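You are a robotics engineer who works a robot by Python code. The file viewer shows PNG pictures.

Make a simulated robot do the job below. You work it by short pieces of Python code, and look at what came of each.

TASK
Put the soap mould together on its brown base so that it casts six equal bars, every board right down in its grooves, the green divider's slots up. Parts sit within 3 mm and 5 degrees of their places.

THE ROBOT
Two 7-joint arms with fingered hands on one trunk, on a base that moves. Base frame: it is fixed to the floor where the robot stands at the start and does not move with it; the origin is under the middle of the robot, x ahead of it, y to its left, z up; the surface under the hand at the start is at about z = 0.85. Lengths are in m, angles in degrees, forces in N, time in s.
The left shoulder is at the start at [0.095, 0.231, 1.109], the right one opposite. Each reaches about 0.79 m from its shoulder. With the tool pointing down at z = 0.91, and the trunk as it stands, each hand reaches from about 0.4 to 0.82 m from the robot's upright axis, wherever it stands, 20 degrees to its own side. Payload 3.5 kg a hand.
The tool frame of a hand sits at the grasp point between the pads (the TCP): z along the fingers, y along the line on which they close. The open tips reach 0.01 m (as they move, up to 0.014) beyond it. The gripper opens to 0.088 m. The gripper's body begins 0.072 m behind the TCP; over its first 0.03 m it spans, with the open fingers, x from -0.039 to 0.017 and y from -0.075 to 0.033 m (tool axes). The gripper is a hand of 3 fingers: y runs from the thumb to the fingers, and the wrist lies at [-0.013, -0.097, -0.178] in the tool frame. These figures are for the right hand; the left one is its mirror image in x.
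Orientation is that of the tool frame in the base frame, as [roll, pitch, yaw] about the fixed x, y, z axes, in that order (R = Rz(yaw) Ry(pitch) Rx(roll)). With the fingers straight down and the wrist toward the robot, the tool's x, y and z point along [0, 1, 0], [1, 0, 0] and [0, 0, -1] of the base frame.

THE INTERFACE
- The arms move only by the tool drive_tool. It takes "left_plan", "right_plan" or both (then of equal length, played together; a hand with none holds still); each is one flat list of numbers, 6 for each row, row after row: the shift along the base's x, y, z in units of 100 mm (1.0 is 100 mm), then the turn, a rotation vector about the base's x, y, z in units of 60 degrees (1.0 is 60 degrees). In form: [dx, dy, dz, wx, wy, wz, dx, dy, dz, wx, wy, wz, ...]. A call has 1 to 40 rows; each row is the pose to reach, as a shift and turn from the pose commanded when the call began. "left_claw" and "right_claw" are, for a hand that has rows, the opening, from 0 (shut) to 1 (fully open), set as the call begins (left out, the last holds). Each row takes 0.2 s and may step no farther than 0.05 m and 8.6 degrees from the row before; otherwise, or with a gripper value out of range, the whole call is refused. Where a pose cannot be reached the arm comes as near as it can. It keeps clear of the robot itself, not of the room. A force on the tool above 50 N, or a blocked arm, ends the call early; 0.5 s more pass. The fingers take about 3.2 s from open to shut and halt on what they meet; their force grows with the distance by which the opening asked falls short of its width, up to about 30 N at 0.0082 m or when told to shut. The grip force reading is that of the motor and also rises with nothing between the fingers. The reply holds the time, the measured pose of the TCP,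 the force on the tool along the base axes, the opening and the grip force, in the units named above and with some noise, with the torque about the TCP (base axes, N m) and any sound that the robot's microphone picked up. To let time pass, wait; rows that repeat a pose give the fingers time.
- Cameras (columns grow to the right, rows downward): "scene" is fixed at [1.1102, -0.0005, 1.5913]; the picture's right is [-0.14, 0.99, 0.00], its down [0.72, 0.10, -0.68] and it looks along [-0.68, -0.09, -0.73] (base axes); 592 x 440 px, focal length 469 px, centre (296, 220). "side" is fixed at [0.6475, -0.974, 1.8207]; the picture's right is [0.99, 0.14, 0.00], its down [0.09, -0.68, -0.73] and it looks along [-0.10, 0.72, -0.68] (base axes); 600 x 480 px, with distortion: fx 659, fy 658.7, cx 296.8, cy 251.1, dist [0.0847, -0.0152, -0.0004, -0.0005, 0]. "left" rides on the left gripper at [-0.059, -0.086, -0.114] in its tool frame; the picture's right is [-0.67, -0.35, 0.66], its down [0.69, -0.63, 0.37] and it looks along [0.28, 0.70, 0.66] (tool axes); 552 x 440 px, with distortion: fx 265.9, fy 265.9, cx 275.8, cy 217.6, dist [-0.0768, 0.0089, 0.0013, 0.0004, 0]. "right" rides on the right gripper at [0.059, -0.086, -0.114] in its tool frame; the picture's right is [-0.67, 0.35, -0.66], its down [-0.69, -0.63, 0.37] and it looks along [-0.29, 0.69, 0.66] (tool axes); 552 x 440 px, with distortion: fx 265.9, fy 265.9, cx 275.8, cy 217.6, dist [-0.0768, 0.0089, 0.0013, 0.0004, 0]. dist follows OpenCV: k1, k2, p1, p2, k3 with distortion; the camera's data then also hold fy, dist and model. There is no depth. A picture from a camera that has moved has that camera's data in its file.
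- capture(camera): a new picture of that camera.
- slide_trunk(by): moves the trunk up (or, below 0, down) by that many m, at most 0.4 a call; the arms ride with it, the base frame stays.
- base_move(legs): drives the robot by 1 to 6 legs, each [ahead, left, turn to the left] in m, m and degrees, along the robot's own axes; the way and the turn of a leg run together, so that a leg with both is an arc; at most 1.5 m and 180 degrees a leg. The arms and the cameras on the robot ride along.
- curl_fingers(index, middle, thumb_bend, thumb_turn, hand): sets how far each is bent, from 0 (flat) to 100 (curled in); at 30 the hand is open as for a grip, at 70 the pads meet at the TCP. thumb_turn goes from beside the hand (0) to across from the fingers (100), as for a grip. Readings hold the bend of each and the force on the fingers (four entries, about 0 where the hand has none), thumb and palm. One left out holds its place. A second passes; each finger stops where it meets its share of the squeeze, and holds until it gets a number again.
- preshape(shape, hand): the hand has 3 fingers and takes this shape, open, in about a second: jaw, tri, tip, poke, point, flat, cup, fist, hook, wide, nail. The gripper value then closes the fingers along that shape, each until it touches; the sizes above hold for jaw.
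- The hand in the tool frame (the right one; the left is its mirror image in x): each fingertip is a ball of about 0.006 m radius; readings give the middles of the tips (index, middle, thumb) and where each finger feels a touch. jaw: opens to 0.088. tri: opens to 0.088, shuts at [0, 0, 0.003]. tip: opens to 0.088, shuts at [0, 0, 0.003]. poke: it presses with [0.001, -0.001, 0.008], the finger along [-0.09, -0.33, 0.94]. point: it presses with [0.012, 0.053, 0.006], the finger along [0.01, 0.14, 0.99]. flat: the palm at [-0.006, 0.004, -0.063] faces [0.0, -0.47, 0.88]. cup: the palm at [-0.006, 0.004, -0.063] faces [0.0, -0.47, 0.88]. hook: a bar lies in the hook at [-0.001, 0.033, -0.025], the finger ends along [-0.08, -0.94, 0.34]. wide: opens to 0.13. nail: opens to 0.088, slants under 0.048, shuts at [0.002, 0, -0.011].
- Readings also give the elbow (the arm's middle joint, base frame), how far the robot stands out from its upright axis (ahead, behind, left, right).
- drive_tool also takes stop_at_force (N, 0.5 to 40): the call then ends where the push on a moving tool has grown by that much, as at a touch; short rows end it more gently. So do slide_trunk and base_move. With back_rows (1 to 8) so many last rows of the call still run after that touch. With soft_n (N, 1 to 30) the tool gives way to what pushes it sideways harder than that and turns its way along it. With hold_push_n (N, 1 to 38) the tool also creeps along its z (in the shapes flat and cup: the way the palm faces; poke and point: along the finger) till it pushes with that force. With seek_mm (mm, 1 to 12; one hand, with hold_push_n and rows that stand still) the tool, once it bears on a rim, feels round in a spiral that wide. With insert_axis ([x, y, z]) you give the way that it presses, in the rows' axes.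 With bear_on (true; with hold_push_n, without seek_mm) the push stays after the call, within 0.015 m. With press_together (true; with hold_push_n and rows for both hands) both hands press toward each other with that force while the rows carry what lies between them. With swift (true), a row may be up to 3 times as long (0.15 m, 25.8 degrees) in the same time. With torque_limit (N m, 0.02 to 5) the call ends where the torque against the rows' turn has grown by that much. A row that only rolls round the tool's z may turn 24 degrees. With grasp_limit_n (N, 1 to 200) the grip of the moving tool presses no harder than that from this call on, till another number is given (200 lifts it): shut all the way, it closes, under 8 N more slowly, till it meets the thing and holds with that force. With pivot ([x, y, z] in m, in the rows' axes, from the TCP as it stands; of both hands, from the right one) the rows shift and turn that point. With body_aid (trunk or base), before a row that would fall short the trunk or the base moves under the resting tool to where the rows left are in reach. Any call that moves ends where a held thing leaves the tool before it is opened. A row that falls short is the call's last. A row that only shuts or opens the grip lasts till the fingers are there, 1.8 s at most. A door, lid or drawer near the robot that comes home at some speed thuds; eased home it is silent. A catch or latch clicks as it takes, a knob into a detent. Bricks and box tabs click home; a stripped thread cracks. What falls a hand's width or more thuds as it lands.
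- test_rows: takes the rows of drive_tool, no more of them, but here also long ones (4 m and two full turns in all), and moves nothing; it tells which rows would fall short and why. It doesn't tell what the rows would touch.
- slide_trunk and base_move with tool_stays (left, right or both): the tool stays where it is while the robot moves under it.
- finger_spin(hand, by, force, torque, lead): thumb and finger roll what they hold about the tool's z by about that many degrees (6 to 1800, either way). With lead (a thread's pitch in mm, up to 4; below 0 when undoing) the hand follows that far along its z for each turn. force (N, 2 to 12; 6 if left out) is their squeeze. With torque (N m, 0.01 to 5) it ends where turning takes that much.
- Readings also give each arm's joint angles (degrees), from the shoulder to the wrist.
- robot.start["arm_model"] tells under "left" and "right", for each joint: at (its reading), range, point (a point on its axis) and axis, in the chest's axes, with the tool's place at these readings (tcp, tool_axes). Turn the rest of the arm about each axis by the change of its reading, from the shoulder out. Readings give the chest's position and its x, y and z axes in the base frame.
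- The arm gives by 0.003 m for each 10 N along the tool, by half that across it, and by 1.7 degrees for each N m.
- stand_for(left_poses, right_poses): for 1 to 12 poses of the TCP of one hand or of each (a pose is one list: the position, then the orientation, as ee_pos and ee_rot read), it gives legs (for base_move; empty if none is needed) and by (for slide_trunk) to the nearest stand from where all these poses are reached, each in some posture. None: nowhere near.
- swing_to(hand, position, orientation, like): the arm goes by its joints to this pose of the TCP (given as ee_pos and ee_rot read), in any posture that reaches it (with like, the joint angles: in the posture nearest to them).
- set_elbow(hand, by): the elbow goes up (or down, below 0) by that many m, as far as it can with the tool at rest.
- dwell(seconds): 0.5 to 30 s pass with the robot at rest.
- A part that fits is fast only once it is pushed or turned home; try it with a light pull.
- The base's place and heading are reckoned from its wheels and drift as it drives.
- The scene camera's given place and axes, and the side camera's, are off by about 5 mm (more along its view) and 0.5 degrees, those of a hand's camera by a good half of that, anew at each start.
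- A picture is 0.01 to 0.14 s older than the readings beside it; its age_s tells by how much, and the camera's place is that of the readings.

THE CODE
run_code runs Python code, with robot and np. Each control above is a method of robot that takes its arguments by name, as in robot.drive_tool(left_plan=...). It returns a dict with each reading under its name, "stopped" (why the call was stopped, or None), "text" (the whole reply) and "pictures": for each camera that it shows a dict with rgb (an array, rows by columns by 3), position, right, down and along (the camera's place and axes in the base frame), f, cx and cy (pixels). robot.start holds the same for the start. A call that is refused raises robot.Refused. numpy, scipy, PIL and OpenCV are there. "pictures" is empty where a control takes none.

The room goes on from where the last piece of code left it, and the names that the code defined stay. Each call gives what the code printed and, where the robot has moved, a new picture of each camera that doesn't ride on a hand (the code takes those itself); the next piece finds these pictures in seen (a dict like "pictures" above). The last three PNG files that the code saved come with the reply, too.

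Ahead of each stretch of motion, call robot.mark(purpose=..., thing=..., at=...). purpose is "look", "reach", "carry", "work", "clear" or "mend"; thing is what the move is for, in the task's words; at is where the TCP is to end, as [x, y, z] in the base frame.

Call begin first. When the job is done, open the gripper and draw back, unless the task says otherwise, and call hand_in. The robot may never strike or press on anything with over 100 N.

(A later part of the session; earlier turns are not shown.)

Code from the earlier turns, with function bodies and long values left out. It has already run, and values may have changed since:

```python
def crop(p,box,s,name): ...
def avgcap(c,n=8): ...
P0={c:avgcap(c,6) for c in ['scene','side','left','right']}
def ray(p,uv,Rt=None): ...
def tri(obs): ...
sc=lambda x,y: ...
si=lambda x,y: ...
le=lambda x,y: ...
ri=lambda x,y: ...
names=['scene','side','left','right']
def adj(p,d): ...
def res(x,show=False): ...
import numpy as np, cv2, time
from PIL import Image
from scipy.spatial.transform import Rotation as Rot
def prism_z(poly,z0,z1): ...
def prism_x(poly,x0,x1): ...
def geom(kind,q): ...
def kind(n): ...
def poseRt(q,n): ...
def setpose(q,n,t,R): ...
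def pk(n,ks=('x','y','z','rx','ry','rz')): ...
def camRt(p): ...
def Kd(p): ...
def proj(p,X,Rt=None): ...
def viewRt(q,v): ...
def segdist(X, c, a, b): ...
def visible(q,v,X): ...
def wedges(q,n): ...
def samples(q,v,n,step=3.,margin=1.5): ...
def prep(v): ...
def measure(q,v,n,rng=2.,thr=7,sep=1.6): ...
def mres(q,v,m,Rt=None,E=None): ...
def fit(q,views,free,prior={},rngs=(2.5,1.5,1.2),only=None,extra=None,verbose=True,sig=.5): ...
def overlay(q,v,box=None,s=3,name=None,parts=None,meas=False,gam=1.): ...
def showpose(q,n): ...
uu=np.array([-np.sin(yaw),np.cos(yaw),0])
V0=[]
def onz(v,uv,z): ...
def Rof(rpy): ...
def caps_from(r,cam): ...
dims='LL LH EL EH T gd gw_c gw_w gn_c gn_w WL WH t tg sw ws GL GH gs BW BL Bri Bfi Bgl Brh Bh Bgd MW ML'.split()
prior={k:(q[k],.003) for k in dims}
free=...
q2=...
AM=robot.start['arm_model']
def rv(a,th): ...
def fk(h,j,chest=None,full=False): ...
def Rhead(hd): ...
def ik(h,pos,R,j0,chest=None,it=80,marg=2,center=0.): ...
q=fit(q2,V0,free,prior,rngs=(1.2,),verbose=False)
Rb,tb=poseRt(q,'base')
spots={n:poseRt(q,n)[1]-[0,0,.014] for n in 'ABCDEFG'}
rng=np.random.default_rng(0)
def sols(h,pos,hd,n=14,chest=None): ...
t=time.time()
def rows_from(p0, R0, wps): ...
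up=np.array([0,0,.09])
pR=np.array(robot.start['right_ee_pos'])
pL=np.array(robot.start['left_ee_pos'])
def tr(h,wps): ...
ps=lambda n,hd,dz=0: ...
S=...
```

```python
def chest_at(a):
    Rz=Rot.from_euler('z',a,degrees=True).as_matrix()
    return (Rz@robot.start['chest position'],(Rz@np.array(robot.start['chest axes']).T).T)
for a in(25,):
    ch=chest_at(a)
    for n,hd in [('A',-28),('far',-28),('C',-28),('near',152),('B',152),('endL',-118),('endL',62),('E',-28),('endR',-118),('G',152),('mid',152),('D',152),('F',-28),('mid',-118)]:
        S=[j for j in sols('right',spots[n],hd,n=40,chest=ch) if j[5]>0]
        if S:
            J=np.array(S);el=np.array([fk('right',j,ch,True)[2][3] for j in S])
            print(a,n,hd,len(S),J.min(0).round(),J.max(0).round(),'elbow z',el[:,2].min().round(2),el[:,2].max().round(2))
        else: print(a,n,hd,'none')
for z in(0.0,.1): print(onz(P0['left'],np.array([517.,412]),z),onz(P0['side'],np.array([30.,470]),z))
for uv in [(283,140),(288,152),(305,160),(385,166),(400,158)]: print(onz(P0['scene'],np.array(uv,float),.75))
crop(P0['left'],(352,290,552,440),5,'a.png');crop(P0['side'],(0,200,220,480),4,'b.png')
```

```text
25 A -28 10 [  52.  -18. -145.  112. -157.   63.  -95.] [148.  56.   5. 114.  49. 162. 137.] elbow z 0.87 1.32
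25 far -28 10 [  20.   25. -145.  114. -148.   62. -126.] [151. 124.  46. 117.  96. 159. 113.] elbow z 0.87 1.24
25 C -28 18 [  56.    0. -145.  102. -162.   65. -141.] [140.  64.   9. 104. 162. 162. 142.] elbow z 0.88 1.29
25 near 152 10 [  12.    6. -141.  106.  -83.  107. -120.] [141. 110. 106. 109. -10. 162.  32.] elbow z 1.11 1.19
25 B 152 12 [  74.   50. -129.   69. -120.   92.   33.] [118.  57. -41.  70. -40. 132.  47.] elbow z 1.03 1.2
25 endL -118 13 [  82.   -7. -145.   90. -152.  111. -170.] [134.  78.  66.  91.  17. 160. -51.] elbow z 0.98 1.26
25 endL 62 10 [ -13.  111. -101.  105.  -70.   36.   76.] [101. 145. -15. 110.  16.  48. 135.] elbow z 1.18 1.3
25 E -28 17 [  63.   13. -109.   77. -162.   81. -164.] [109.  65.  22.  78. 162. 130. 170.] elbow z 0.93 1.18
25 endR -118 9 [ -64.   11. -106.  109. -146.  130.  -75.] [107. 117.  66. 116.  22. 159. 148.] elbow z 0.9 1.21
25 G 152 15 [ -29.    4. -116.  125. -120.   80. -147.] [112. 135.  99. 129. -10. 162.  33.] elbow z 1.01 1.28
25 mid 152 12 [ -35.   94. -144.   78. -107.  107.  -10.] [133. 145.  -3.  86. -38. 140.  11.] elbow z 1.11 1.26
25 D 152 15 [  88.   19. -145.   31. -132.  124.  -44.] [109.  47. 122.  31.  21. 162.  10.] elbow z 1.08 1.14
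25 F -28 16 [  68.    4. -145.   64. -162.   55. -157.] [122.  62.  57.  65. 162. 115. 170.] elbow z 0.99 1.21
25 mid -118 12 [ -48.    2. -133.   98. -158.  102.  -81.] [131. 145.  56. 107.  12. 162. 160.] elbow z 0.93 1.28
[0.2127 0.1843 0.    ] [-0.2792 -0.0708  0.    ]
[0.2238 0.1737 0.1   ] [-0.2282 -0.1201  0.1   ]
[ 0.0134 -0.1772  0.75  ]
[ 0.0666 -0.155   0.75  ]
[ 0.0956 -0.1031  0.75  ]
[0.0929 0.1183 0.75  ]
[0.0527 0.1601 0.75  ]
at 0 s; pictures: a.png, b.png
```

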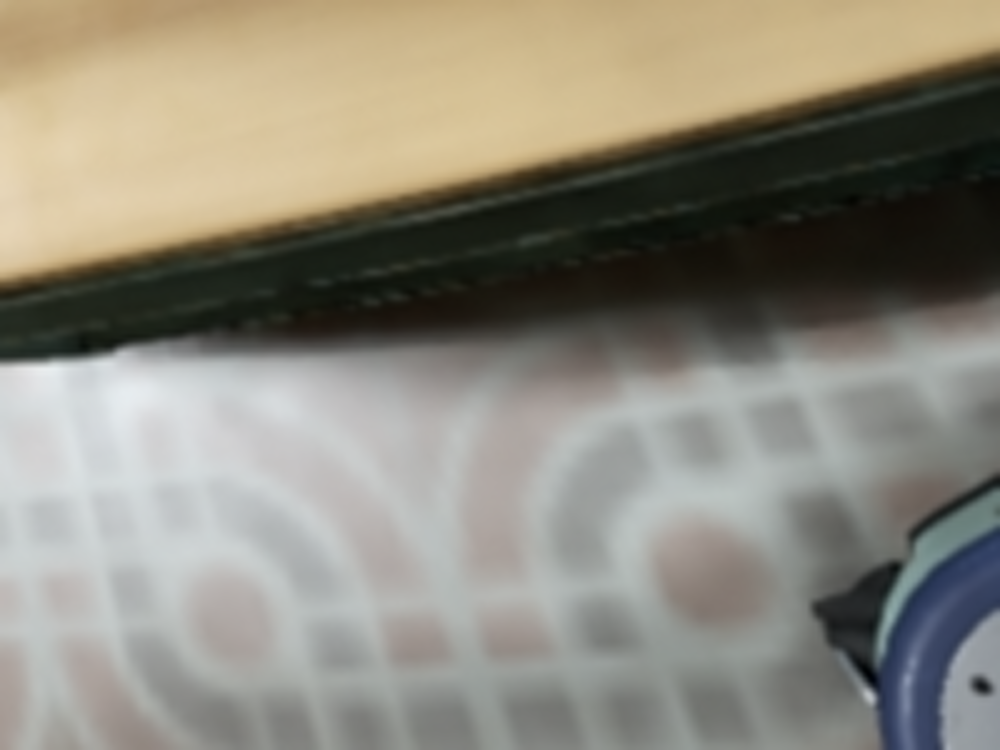

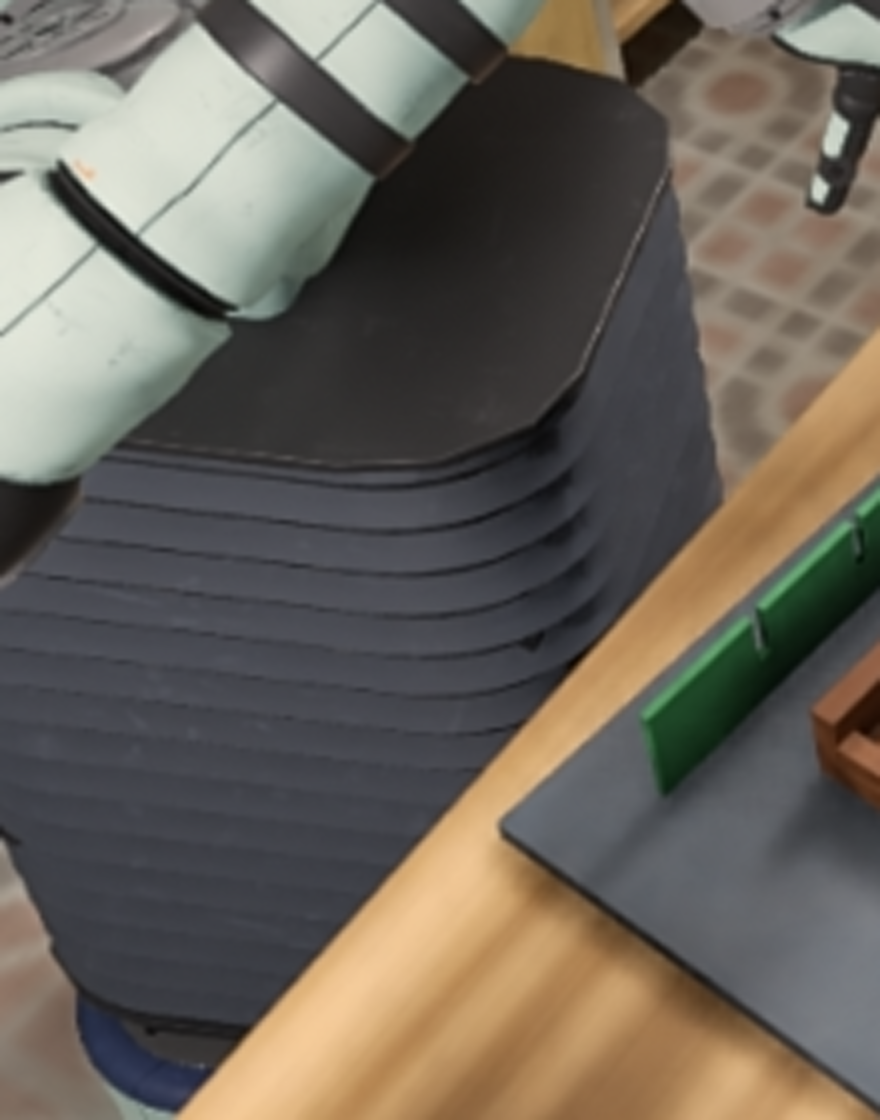

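```python
robot.mark(purpose="reach",thing="first long side board",at=[float(x) for x in spots['A']])
last=robot.base_move(legs=[[0,0,25]])
print(last['text'])
```

```text
time: 1.8
left_ee_pos: [0.3491, 0.2885, 1.1211]
left_ee_rot: [-179.9, -0.2, 115.2]
left_ft_force: [0.3, 0.7, -0.3]
left_ft_torque: [-0.01, 0.03, 0.0]
left_grip_width: 0.0876
left_gripper_force: 0.0
left_shape: jaw
left_bend: [30.0, 30.0, 30.0, 97.0]
left_finger forces: [0.1, 0.1, 0.1, 0.0, 0.0, 0.0]
left_fingertips: [[-0.0053, 0.0489, 0.0013], [0.0091, 0.05, 0.0035], [-0.0001, -0.0493, 0.0012]]
left_joint angles: [123.4, 69.4, -67.4, 123.9, 127.4, -113.4, 120.2]
left_elbow: [0.0925, 0.493, 1.2549]
right_ee_pos: [0.5551, -0.0783, 1.1909]
right_ee_rot: [-179.9, -0.1, 115.2]
right_ft_force: [-0.7, 0.4, 0.7]
right_ft_torque: [-0.03, 0.0, 0.0]
right_grip_width: 0.0878
right_gripper_force: 0.1
right_shape: jaw
right_bend: [30.0, 30.0, 30.0, 97.0]
right_finger forces: [0.0, 0.0, 0.1, 0.0, 0.1, 0.0]
right_fingertips: [[0.0046, 0.0494, 0.0015], [-0.0095, 0.0508, 0.003], [0.0004, -0.0498, 0.0004]]
right_joint angles: [121.3, 95.9, -66.2, 108.8, -117.7, 109.9, -172.5]
right_elbow: [0.3794, -0.3634, 1.2304]
trunk travel left (down, up): [-0.171, 0.283]
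robot x, y, heading: [0.0004, 0.0014, 25.1]
stands out: [0.533, 0.262, 0.467, 0.563]
chest position: [0.035, 0.0151, 1.091]
chest axes: [[0.8841, 0.4158, -0.2133], [-0.4254, 0.905, 0.0011], [0.1935, 0.0897, 0.977]]
at 2 s; pictures: scene, side
```

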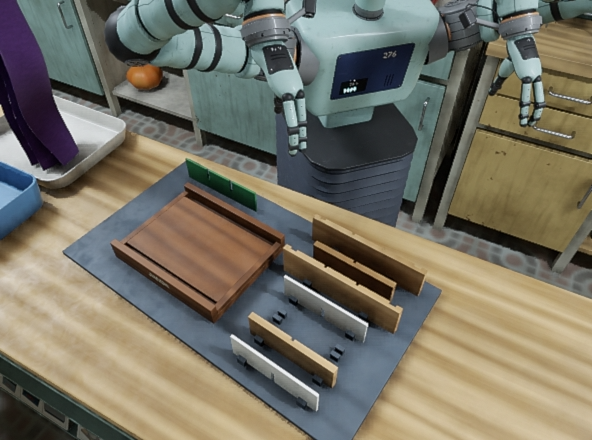

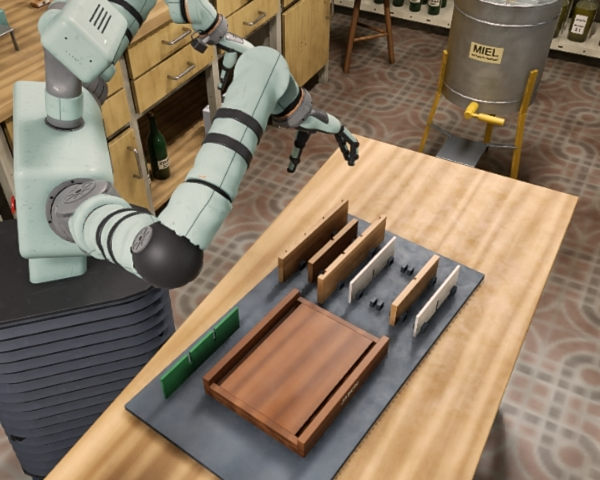

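```python
pR=np.array(last['right_ee_pos']);h0=last['right_ee_rot'][2]-90
def trs(seq):
    w=[]
    for n,hd,*o in seq:
        if o: w+=[(spots[n]+up,hd-h0)]
        else: w+=[(spots[n]+up,hd-h0),(spots[n],hd-h0),(spots[n]+up,hd-h0)]
    r=robot.test_rows(right_plan=rows_from(pR,None,w)); print(seq,'\n  ',r['text'].split('right fingertips')[0])
trs([('A',-28),('far',-28),('C',-28),('endL',-118,0),('near',-208),('B',-208),('endL',-118)])
trs([('E',-28),('endR',-118),('G',-208),('mid',-208),('D',-28),('mid',-118),('F',-28),('mid',-118)])
for i in range(3):
    p=robot.capture(camera='right')['pictures']['right'];print(p['position'],p['right'],p['along'])
Image.fromarray(p['rgb']).resize((1104,880),Image.BICUBIC).save('a.png')
```

```text
[('A', -28), ('far', -28), ('C', -28), ('endL', -118, 0), ('near', -208), ('B', -208), ('endL', -118)] 
   every row is in reach

[('E', -28), ('endR', -118), ('G', -208), ('mid', -208), ('D', -28), ('mid', -118), ('F', -28), ('mid', -118)] 
   right hand would fall short: row 4, 5, 6, 7, 8 (row 4: joint 3, 5, 6 at its end (1 is at the shoulder); short by 0.064 m and 14.0 degrees; another posture of the arm reaches the last pose; with body_aid the robot looks for a place from which the rows are in reach)

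[ 0.4535 -0.0625  1.3047] [ 0.6013 -0.4583  0.6545] [ 0.7486  0.037  -0.662 ]
[ 0.4535 -0.0625  1.3047] [ 0.6013 -0.4583  0.6545] [ 0.7486  0.037  -0.662 ]
[ 0.4535 -0.0625  1.3047] [ 0.6013 -0.4583  0.6545] [ 0.7486  0.037  -0.662 ]
at 2 s; pictures: scene, side, a.png
```

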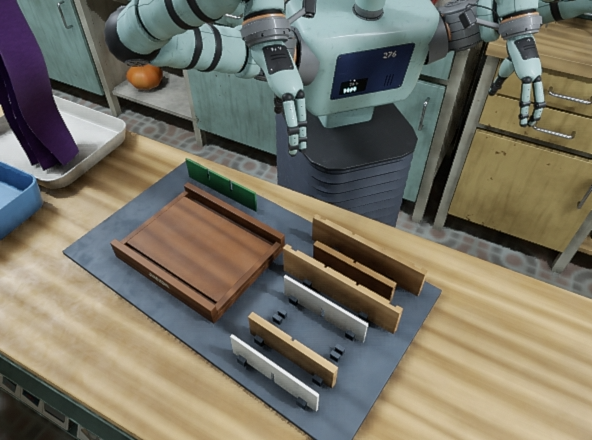

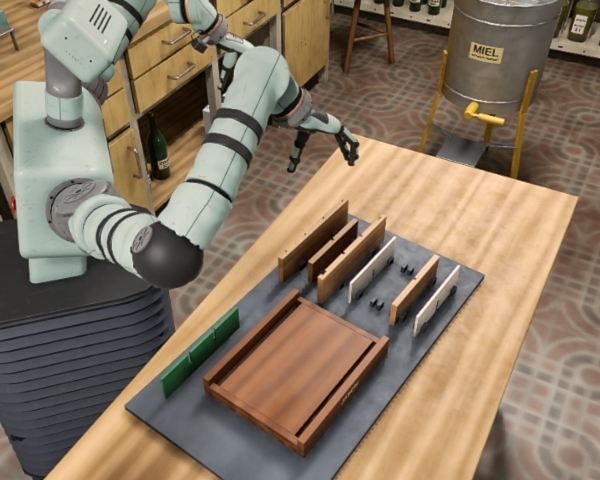

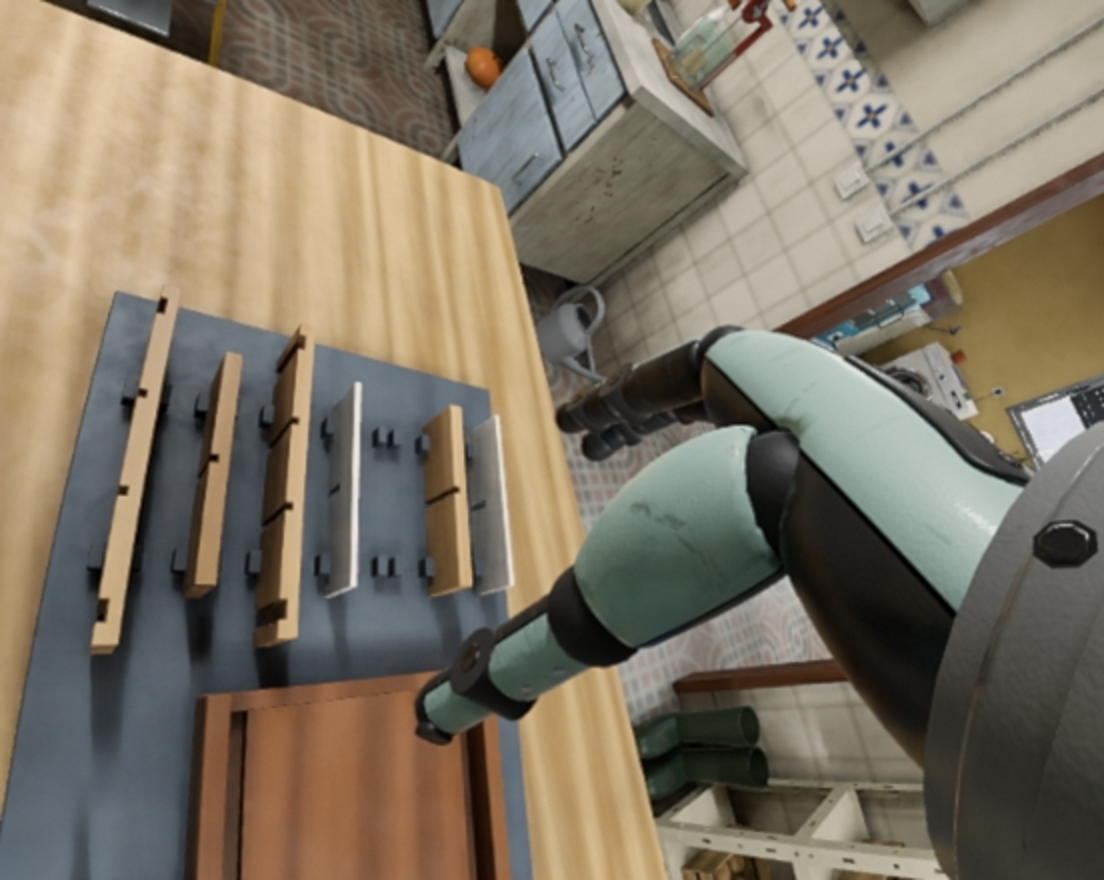

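```python
mot=r'''
from scipy.interpolate import BSpline
def wrap(a): return (a+180)%360-180
class Cmd: pass
def curve(ctrl,n=400):
    ctrl=np.array(ctrl,float);k=min(2,len(ctrl)-1)
    kn=np.r_[[0]*k,np.linspace(0,1,len(ctrl)-k+1),[1]*k]
    return BSpline(kn,ctrl,k)(np.linspace(0,1,n))
def plan(ctrl,tilt=None,vs=.035,ws=7.5,minrows=2):
    # ctrl: list of (x,y,z,heading) control points after the present one; tilt: small base-frame rotation (matrix) at the end, about tool axes
    c=curve([list(cmd.p)+[cmd.h]]+[list(x) for x in ctrl])
    ds=np.maximum(np.linalg.norm(np.diff(c[:,:3],axis=0),axis=1)/vs,np.abs(np.diff(c[:,3]))/ws)+1e-9
    s=np.r_[0,np.cumsum(ds)];n=max(minrows,int(np.ceil(s[-1]+1.5)))
    vel=np.minimum(1,np.minimum(np.arange(n)+.7,np.arange(n)[::-1]+.7)/2.2);u=np.cumsum(vel)/vel.sum()
    pts=np.array([np.interp(u*s[-1],s,c[:,i]) for i in range(4)]).T
    t1=cmd.tilt if tilt is None else np.array(tilt,float)
    R0=Rhead(cmd.h)@Rot.from_rotvec(cmd.tilt).as_matrix();rows=[];prev=np.zeros(3)
    for p,ui in zip(pts,u):
        R=Rhead(p[3])@Rot.from_rotvec(cmd.tilt+(t1-cmd.tilt)*ui).as_matrix()
        w=Rot.from_matrix(R@R0.T).as_rotvec();a=np.linalg.norm(w)
        if a>1:
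            w2=w*(a-2*np.pi)/a
            if np.linalg.norm(w2-prev)<np.linalg.norm(w-prev): w=w2
        prev=w;rows.append(np.r_[(p[:3]-cmd.p)*10,np.degrees(w)/60])
    return [float(x) for x in np.ravel(rows)],pts[-1],t1
def brief(r):
    print('t',r['time'],'stopped',r['stopped'],'|',' '.join('%s %s'%(k[6:],r[k]) for k in r if k.startswith('right_')))
    ex=[l for l in r['text'].split('\n') if not l.startswith(('left_','right_','time','trunk','robot x','stands','chest'))]
    if ex: print('  !!',ex)
def go(ctrl,tilt=None,vs=.035,ws=7.5,minrows=2,test=True,**kw):
    global last
    rows,end,t1=plan(ctrl,tilt,vs,ws,minrows)
    if test:
        tx=robot.test_rows(right_plan=rows)['text']
        if 'every row is in reach' not in tx: print('NOT RUN',len(rows)//6,tx); return None
    r=robot.drive_tool(right_plan=rows,**kw);last=r;LOG.append(r)
    cmd.p=end[:3].copy();cmd.h=end[3];cmd.tilt=t1
    if r['stopped'] or 'hold_push_n' in kw or 'soft_n' in kw: cmd.p=np.array(r['right_ee_pos'])
    print('rows',len(rows)//6,'cmd',cmd.p,round(cmd.h,2),np.degrees(cmd.tilt));brief(r);return r
def mark(purpose,thing,at): robot.mark(purpose=purpose,thing=thing,at=[float(x) for x in at[:3]])
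HM=np.zeros((440,552),np.uint8)
cv2.fillPoly(HM,[np.array([(552,205),(512,222),(440,182),(395,160),(350,158),(340,205),(305,232),(282,275),(290,325),(325,330),(390,300),(420,345),(458,390),(462,440),(552,440)])],1)
def view(cam,parts,n=4):
    v=avgcap(cam,n);v['cam']=cam;view.k+=1;v['id']=cam+str(view.k);v['parts']=list(parts);v['gam']=2.;v['reading']=last
    v['caps']=caps_from(last,cam);v['cmd']=(cmd.p.copy(),cmd.h,cmd.tilt.copy())
    if cam=='right':
        v['mask']=HM>0
        for k,s_ in zip(pk('v'+v['id']),[.0007]*3+[np.radians(.12)]*3): q[k]=0.;prior[k]=(0,s_)
    return v
view.k=0
'''
open('mot.py','w').write(mot);exec(mot)
LOG=[];cmd=Cmd();cmd.p=np.array([.5551,-.0783,1.190]);cmd.h=25.15;cmd.tilt=np.zeros(3)
ALL=list('ABCDEFG')+['base','mat']
v1=view('right',ALL)
qq=fit(q,[v1],pk('v'+v1['id']),{},rngs=(4,3,2,1.2));showpose(qq,'v'+v1['id'])
q=qq
A=poseRt(q,'A')[1]
mark('reach','first long side board',A+[0,0,-.017])
go([(*A[:2],1.03,-28.44),(*A[:2],A[2]+.025,-28.44)],right_claw=.40)
v2=view('right',ALL)
overlay(q,v2,None,2.4,'a.png');
```

```text
rng 4 n 789 med|e| 0.380 -> 0.111
rng 3 n 812 med|e| 0.107 -> 0.106
rng 2 n 811 med|e| 0.107 -> 0.107
rng 1.2 n 796 med|e| 0.104 -> 0.104
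vright1 xyz -0.0008 0.0030 -0.0020 rpy 0.07 0.11 -0.06  sd [0.38 0.45 0.21 0.05 0.05 0.03]
rows 10 cmd [0.5363 0.0599 0.9578] -28.44 [0. 0. 0.]
t 4.9 stopped None | ee_pos [0.536, 0.0597, 0.96] ee_rot [-179.9, 0.2, 61.5] ft_force [1.1, 0.0, 0.0] ft_torque [0.02, -0.01, -0.03] grip_width 0.0362 gripper_force 0.0 shape jaw bend [54.0, 54.0, 53.0, 100.0] finger forces [0.0, 0.0, 0.0, 0.0, 0.0, 0.1] fingertips [[0.005, 0.0227, 0.0027], [-0.009, 0.0231, 0.0042], [-0.0004, -0.0237, 0.0014]] joint angles [115.1, 57.8, -92.4, 114.2, -145.6, 124.4, -92.0] elbow [0.4698, -0.182, 1.2056]
  !! ["right joints allow a turn about the tool's z of: [280.0, -90.0]"]
at 5 s; pictures: scene, side, a.png
```

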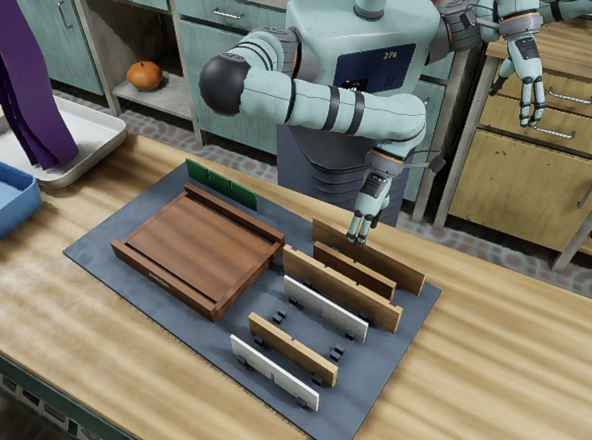

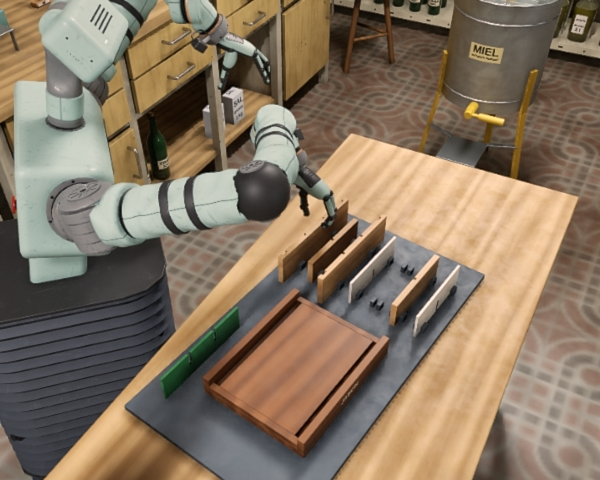

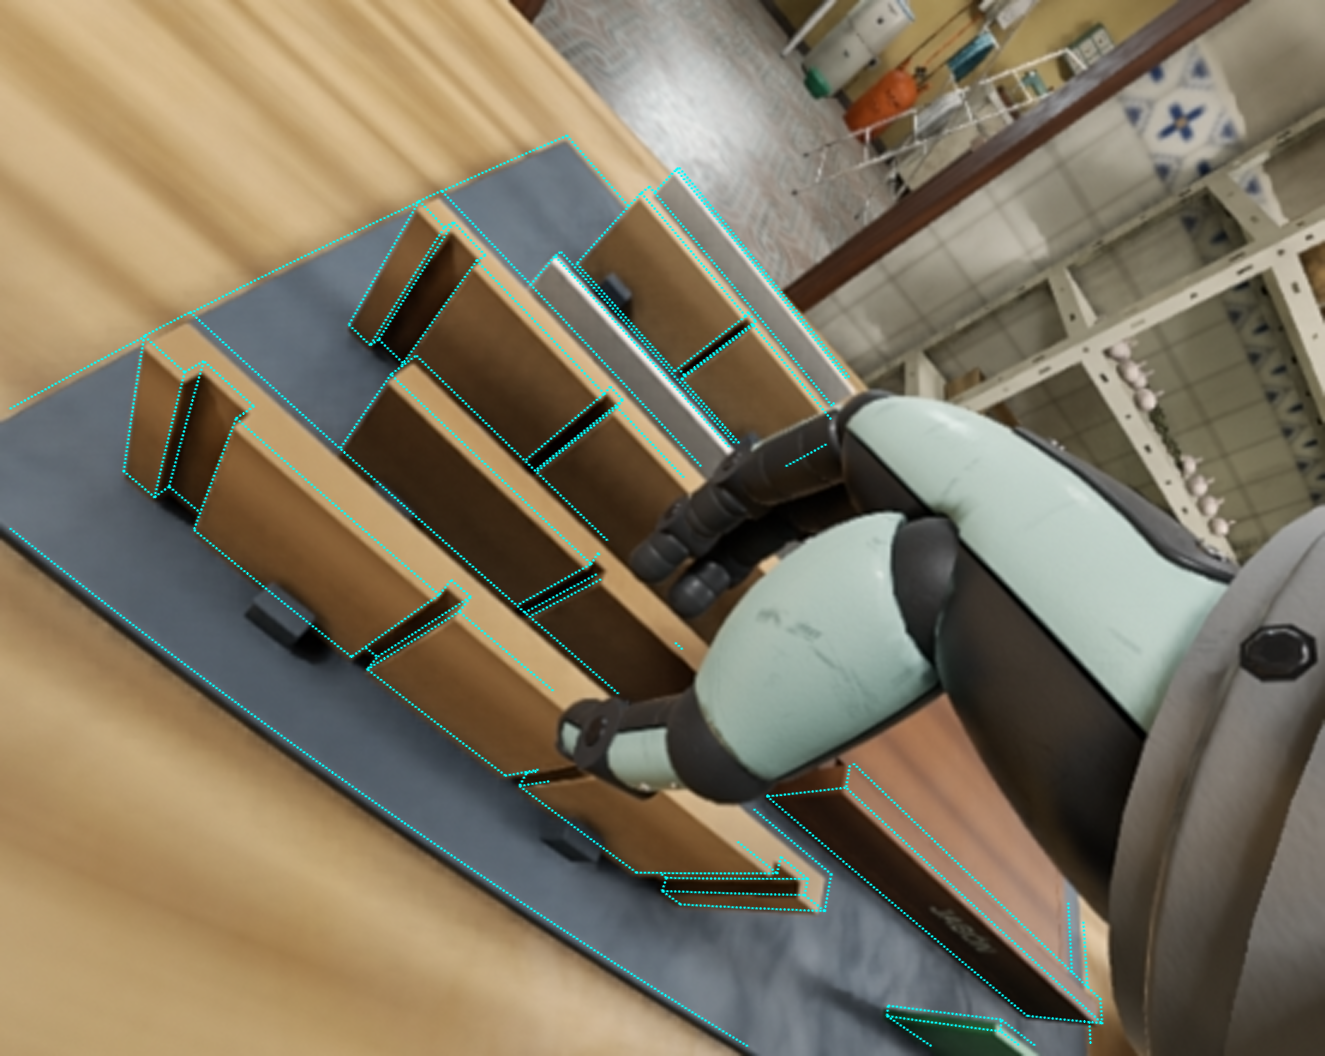

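```python
q=fit(q,[v2],pk('v'+v2['id']),{},rngs=(4,3,2,1.2));showpose(q,'v'+v2['id'])
for n in('left0','right0'):
    for k,s_ in zip(pk('v'+n),[.0015]*3+[np.radians(.2)]*3): q[k]=0.;prior[k]=(0,s_)
VS=V0+[v1,v2]
freeall=free+sum([pk('v'+v['id']) for v in VS[2:]],[])
q=fit(q,VS,freeall,prior,rngs=(1.5,1.2,1.2))
print({k:float(round(q[k]*1000,1)) for k in dims})
for n in ALL+['cam'+n for n in names]+['v'+v['id'] for v in VS[2:]]: showpose(q,n)
def tipsw(r): return np.array(r['right_ee_pos'])+np.array(r['right_fingertips'])@Rof(r['right_ee_rot']).T
def tipimg(v,half,s):
    T=tipsw(v['reading']);Rt=viewRt(q,v);uv=proj(v,T,Rt);c=uv.mean(0).astype(int)
    box=(c[0]-half,c[1]-half,c[0]+half,c[1]+half);o=overlay(q,v,box,s,gam=.6)
    for p,X in zip(uv,T):
        rr=.006*v['f']/((X-Rt[1])@Rt[0][:,2])
        cv2.circle(o,tuple(int(x) for x in (p-box[:2])*s),int(rr*s),(255,0,0),1,cv2.LINE_AA)
    return o
s2=view('scene',ALL);d2=view('side',ALL)
Image.fromarray(np.hstack([tipimg(s2,30,8),tipimg(d2,30,8),tipimg(v2,80,3)])).save('a.png')
```

```text
rng 4 n 1013 med|e| 1.973 -> 0.113
rng 3 n 1036 med|e| 0.106 -> 0.095
rng 2 n 1036 med|e| 0.094 -> 0.094
rng 1.2 n 1035 med|e| 0.094 -> 0.094
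vright2 xyz 0.0022 -0.0020 -0.0013 rpy -0.04 -0.17 -0.10  sd [0.13 0.09 0.06 0.02 0.03 0.01]
rng 1.5 n 5875 med|e| 0.075 -> 0.075
rng 1.2 n 5832 med|e| 0.075 -> 0.075
rng 1.2 n 5833 med|e| 0.075 -> 0.075
{'LL': 236.0, 'LH': 67.1, 'EL': 166.8, 'EH': 55.9, 'T': 11.7, 'gd': 5.0, 'gw_c': 100.6, 'gw_w': 13.4, 'gn_c': 32.4, 'gn_w': 6.2, 'WL': 166.4, 'WH': 54.6, 't': 5.0, 'tg': 4.4, 'sw': 6.2, 'ws': 28.0, 'GL': 197.8, 'GH': 55.0, 'gs': 27.0, 'BW': 210.5, 'BL': 260.4, 'Bri': 92.6, 'Bfi': 78.8, 'Bgl': 238.6, 'Brh': 15.5, 'Bh': 27.8, 'Bgd': 12.7, 'MW': 357.2, 'ML': 655.8}
A xyz 0.5347 0.0633 0.9312 rpy 0.00 0.00 -28.38  sd [1.06 1.03 1.95 0.   0.   0.12]
B xyz 0.5767 0.0406 0.9194 rpy 0.00 0.00 -28.37  sd [1.03 1.01 1.95 0.   0.   0.13]
C xyz 0.6187 0.0178 0.9313 rpy 0.00 0.00 -28.39  sd [1.02 0.99 1.95 0.   0.   0.12]
D xyz 0.6605 -0.0052 0.9193 rpy 0.00 0.00 -28.36  sd [1.02 1.01 1.96 0.   0.   0.13]
E xyz 0.7448 -0.0502 0.9193 rpy 0.00 0.00 -28.38  sd [1.04 1.01 1.96 0.   0.   0.13]
F xyz 0.7867 -0.0731 0.9194 rpy 0.00 0.00 -28.35  sd [1.07 1.05 1.97 0.   0.   0.14]
G xyz 0.3735 -0.2568 0.9193 rpy 0.00 0.00 -27.52  sd [1.21 1.25 1.97 0.   0.   0.14]
base xyz 0.5459 -0.2583 0.8916 rpy 0.00 0.00 -28.20  sd [1.11 1.11 1.98 0.   0.   0.12]
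mat xyz 0.5754 -0.1625 0.8635 rpy 0.00 0.00 -28.39  sd [1.05 1.04 2.01 0.   0.   0.12]
camscene xyz 0.0038 -0.0006 0.0009 rpy 0.08 0.37 0.27  sd [1.54 1.76 1.97 0.07 0.09 0.09]
camside xyz 0.0004 -0.0032 0.0048 rpy 0.32 -0.30 -0.09  sd [2.27 2.04 2.73 0.07 0.09 0.09]
camleft xyz 0.0002 0.0046 -0.0042 rpy -0.21 0.06 0.09  sd [1.7  1.58 2.   0.16 0.16 0.16]
camright xyz 0.0007 -0.0017 0.0036 rpy -0.14 -0.28 0.18  sd [1.46 1.18 1.55 0.1  0.09 0.1 ]
vleft0 xyz 0.0001 0.0016 -0.0006 rpy -0.14 0.04 0.06  sd [1.35 1.33 1.42 0.16 0.16 0.16]
vright0 xyz -0.0000 -0.0000 0.0015 rpy -0.01 0.01 0.09  sd [0.84 0.74 0.65 0.09 0.09 0.08]
vright1 xyz -0.0006 0.0007 0.0002 rpy -0.00 0.05 0.02  sd [0.6  0.62 0.58 0.08 0.08 0.08]
vright2 xyz 0.0006 -0.0008 -0.0004 rpy -0.03 -0.11 -0.01  sd [0.62 0.62 0.59 0.08 0.08 0.08]
at 5 s; pictures: a.png
```

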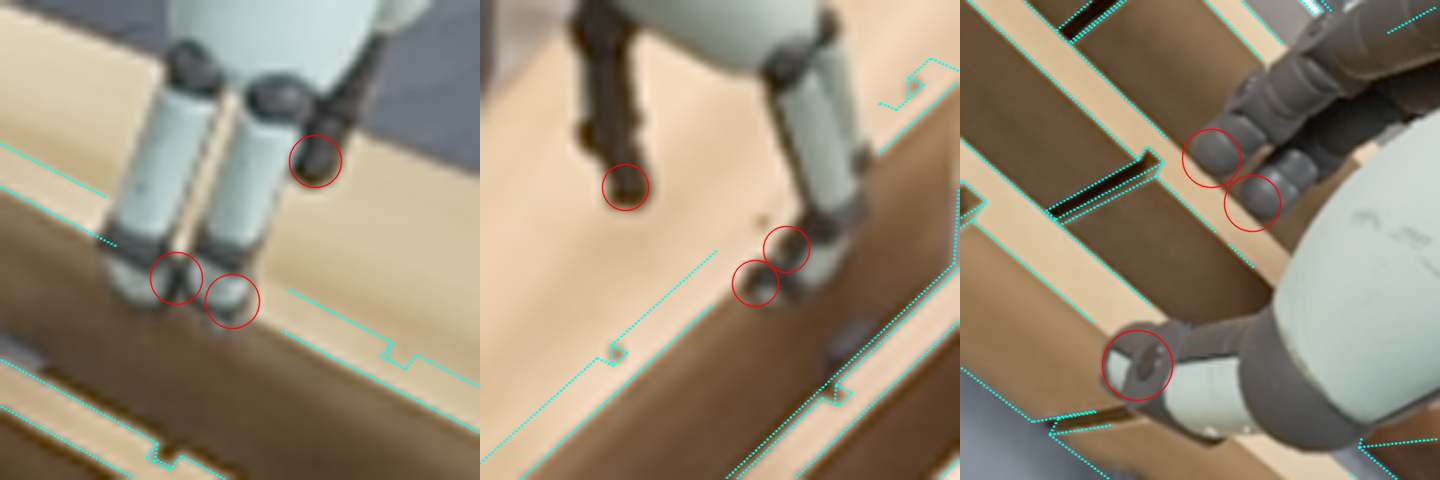

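```python
P0['right']['reading']=robot.start
CT=[]
for v in [P0['right'],v1,v2]:
    r=v['reading'];R=Rof(r['right_ee_rot']);Rc,tc=camRt(v);CT.append(np.r_[R.T@(tc-r['right_ee_pos']),Rot.from_matrix(R.T@Rc).as_rotvec()]);print(CT[-1])
CTm=np.mean(CT,0)
def tcp_of(q,v):
    Rc,tc=viewRt(q,v);d=np.array([q[k] for k in pk('camright')])
    Rn=Rot.from_rotvec(CTm[3:]).as_matrix();Rct=Rn@Rot.from_rotvec(d[3:]).as_matrix();tct=CTm[:3]+Rn@d[:3]
    R=Rc@Rct.T;return R,tc-R@tct
def rpy(R): 
    e=Rot.from_matrix(R).as_euler('xyz',degrees=True);return np.array([wrap(e[0]-180),e[1],wrap(e[2]-90)])
for v in (v1,v2):
    R,t=tcp_of(q,v);print(t,rpy(R),v['cmd'])
A=poseRt(q,'A')[1]
g=A+[0,0,-.016]+uu*.001
mark('reach','first long side board',g)
go([(*g[:2],.945,-28.38),(*g,-28.38)],vs=.015,right_claw=.33)
v3=view('right',ALL)
q=fit(q,[v3],pk('v'+v3['id']),{},rngs=(4,3,2,1.2),verbose=False);showpose(q,'v'+v3['id'])
R,t=tcp_of(q,v3);print(t,rpy(R),'board in tool',R.T@(A-t))
overlay(q,v3,(0,50,400,440),3,'a.png');
```

```text
[ 0.0587 -0.0872 -0.1155 -0.7274  0.8195  2.2807]
[ 0.0578 -0.0854 -0.1136 -0.7272  0.8172  2.2832]
[ 0.0568 -0.0863 -0.1142 -0.7252  0.821   2.2843]
[ 0.5555 -0.0785  1.1892] [ 0.1397 -0.0382 25.1345] (array([ 0.5551, -0.0783,  1.19  ]), 25.15, array([0., 0., 0.]))
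[0.5361 0.0593 0.9606] [  0.1511   0.0275 -28.5136] (array([0.5363, 0.0599, 0.9578]), np.float64(-28.44), array([0., 0., 0.]))
rows 5 cmd [0.5351 0.0641 0.9152] -28.38 [0. 0. 0.]
t 6.2 stopped None | ee_pos [0.533, 0.0635, 0.9177] ee_rot [-180.0, 0.3, 61.5] ft_force [-0.6, 0.5, 0.9] ft_torque [0.01, 0.02, -0.01] grip_width 0.0296 gripper_force 0.0 shape jaw bend [58.0, 58.0, 56.0, 100.0] finger forces [0.1, 0.0, 0.1, 0.1, 0.0, 0.1] fingertips [[0.0051, 0.0209, 0.0027], [-0.0093, 0.0205, 0.0035], [-0.0001, -0.021, 0.002]] joint angles [112.2, 54.9, -95.9, 114.2, -146.2, 119.4, -85.0] elbow [0.4766, -0.1728, 1.1887]
  !! ["right joints allow a turn about the tool's z of: [280.0, -100.0]"]
vright5 xyz 0.0001 0.0002 -0.0009 rpy -0.07 -0.03 0.13  sd [0.09 0.07 0.06 0.02 0.02 0.01]
[0.5338 0.0639 0.9182] [  0.1451   0.063  -28.5117] board in tool [-0.0001  0.001  -0.013 ]
at 6 s; pictures: scene, side, a.png
```

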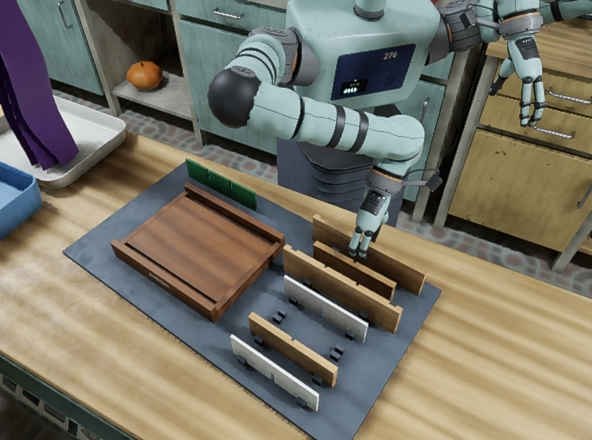

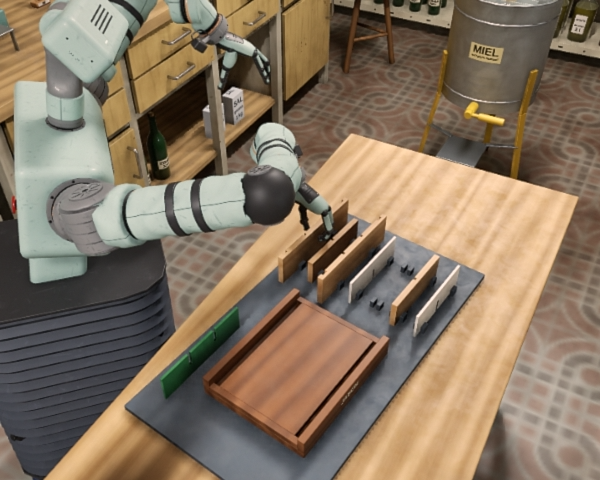

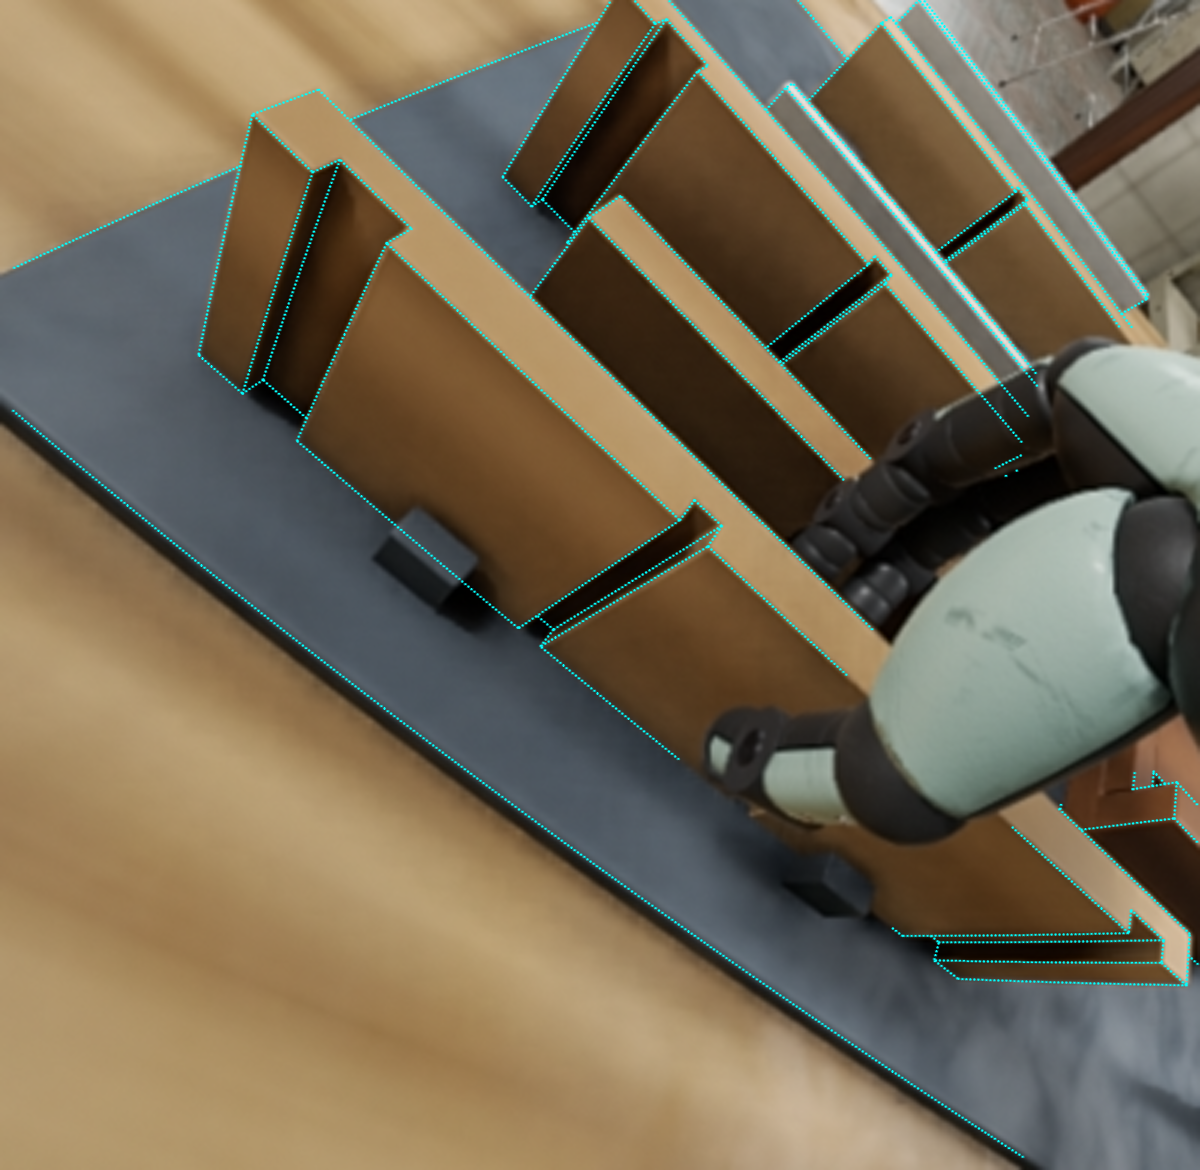

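```python
def claw(x,**kw):
    global last
    last=robot.drive_tool(right_plan=[0.]*6,right_claw=x,**kw);LOG.append(last);brief(last);return last
claw(0.,grasp_limit_n=18)
def held_fit(v,n,rngs=(4,3,2,1.2,1.2),views=None):
    global q
    st=[m for m in v['parts'] if m!=n]
    q=fit(q,[v],pk('v'+v['id']),{k:(0,.003 if i<3 else .01) for i,k in enumerate(pk('v'+v['id']))},rngs=(4,3,2,1.2),only=st,verbose=False);showpose(q,'v'+v['id'])
    q=fit(q,[v]+(views or []),pk(n),{},rngs=rngs,only=[n],verbose=False);showpose(q,n)
    e=np.concatenate([mres(q,v,m) for m in v['_M']]);print('  edge pts',len(e),'of',v['_M'][0]['tot'],'med',np.median(np.abs(e)).round(3))
    R,t=tcp_of(q,v);Rn,tn=poseRt(q,n)
    G=(R.T@Rn,R.T@(tn-t))
    print('  tcp',t,rpy(R),' part in tool',G[1]*1000,Rot.from_matrix(Rhead(0)@G[0]).as_euler('xyz',degrees=True))
    return G
def clone(a,b): q.update(zip(pk(b),[q[k] for k in pk(a)]))
clone('A','A_h')
v4=view('right',['A_h']+ALL[1:])
GA=held_fit(v4,'A_h')
overlay(q,v4,(0,50,420,440),3,'a.png');
```

```text
t 8.3 stopped None | ee_pos [0.5333, 0.0634, 0.9177] ee_rot [-180.0, 0.2, 61.5] ft_force [1.5, 0.4, 0.1] mean force [0.24, 0.14, 0.13] ft_torque [0.01, 0.0, 0.0] grip_width 0.0087 gripper_force 18.2 shape jaw bend [68.0, 67.0, 66.0, 100.0] finger forces [9.8, 5.6, 0.0, 0.0, 15.2, 0.0] fingertips [[0.0054, 0.0087, 0.0031], [-0.0098, 0.0107, 0.0028], [0.0004, -0.0093, 0.0021]] touch [[0.0051, 0.006, 0.0029], [-0.0102, 0.0069, 0.003], [0.0, -0.0054, 0.0032]] joint angles [112.1, 54.9, -95.9, 114.2, -146.2, 119.4, -85.1] elbow [0.4766, -0.1728, 1.1887]
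  !! ["right joints allow a turn about the tool's z of: [280.0, -100.0]"]
vright6 xyz 0.0001 0.0000 -0.0008 rpy -0.09 0.01 0.13  sd [0.16 0.14 0.09 0.03 0.03 0.02]
A_h xyz 0.5351 0.0629 0.9313 rpy -0.12 0.56 -28.69  sd [0.07 0.05 0.08 0.04 0.15 0.03]
  edge pts 409 of 600 med 0.138
  tcp [0.5341 0.0638 0.918 ] [  0.1392   0.0966 -28.5292]  part in tool [ -0.3157   1.2952 -13.2982] [-0.0208  0.4245 -0.1648]
at 8 s; pictures: scene, side, a.png
```

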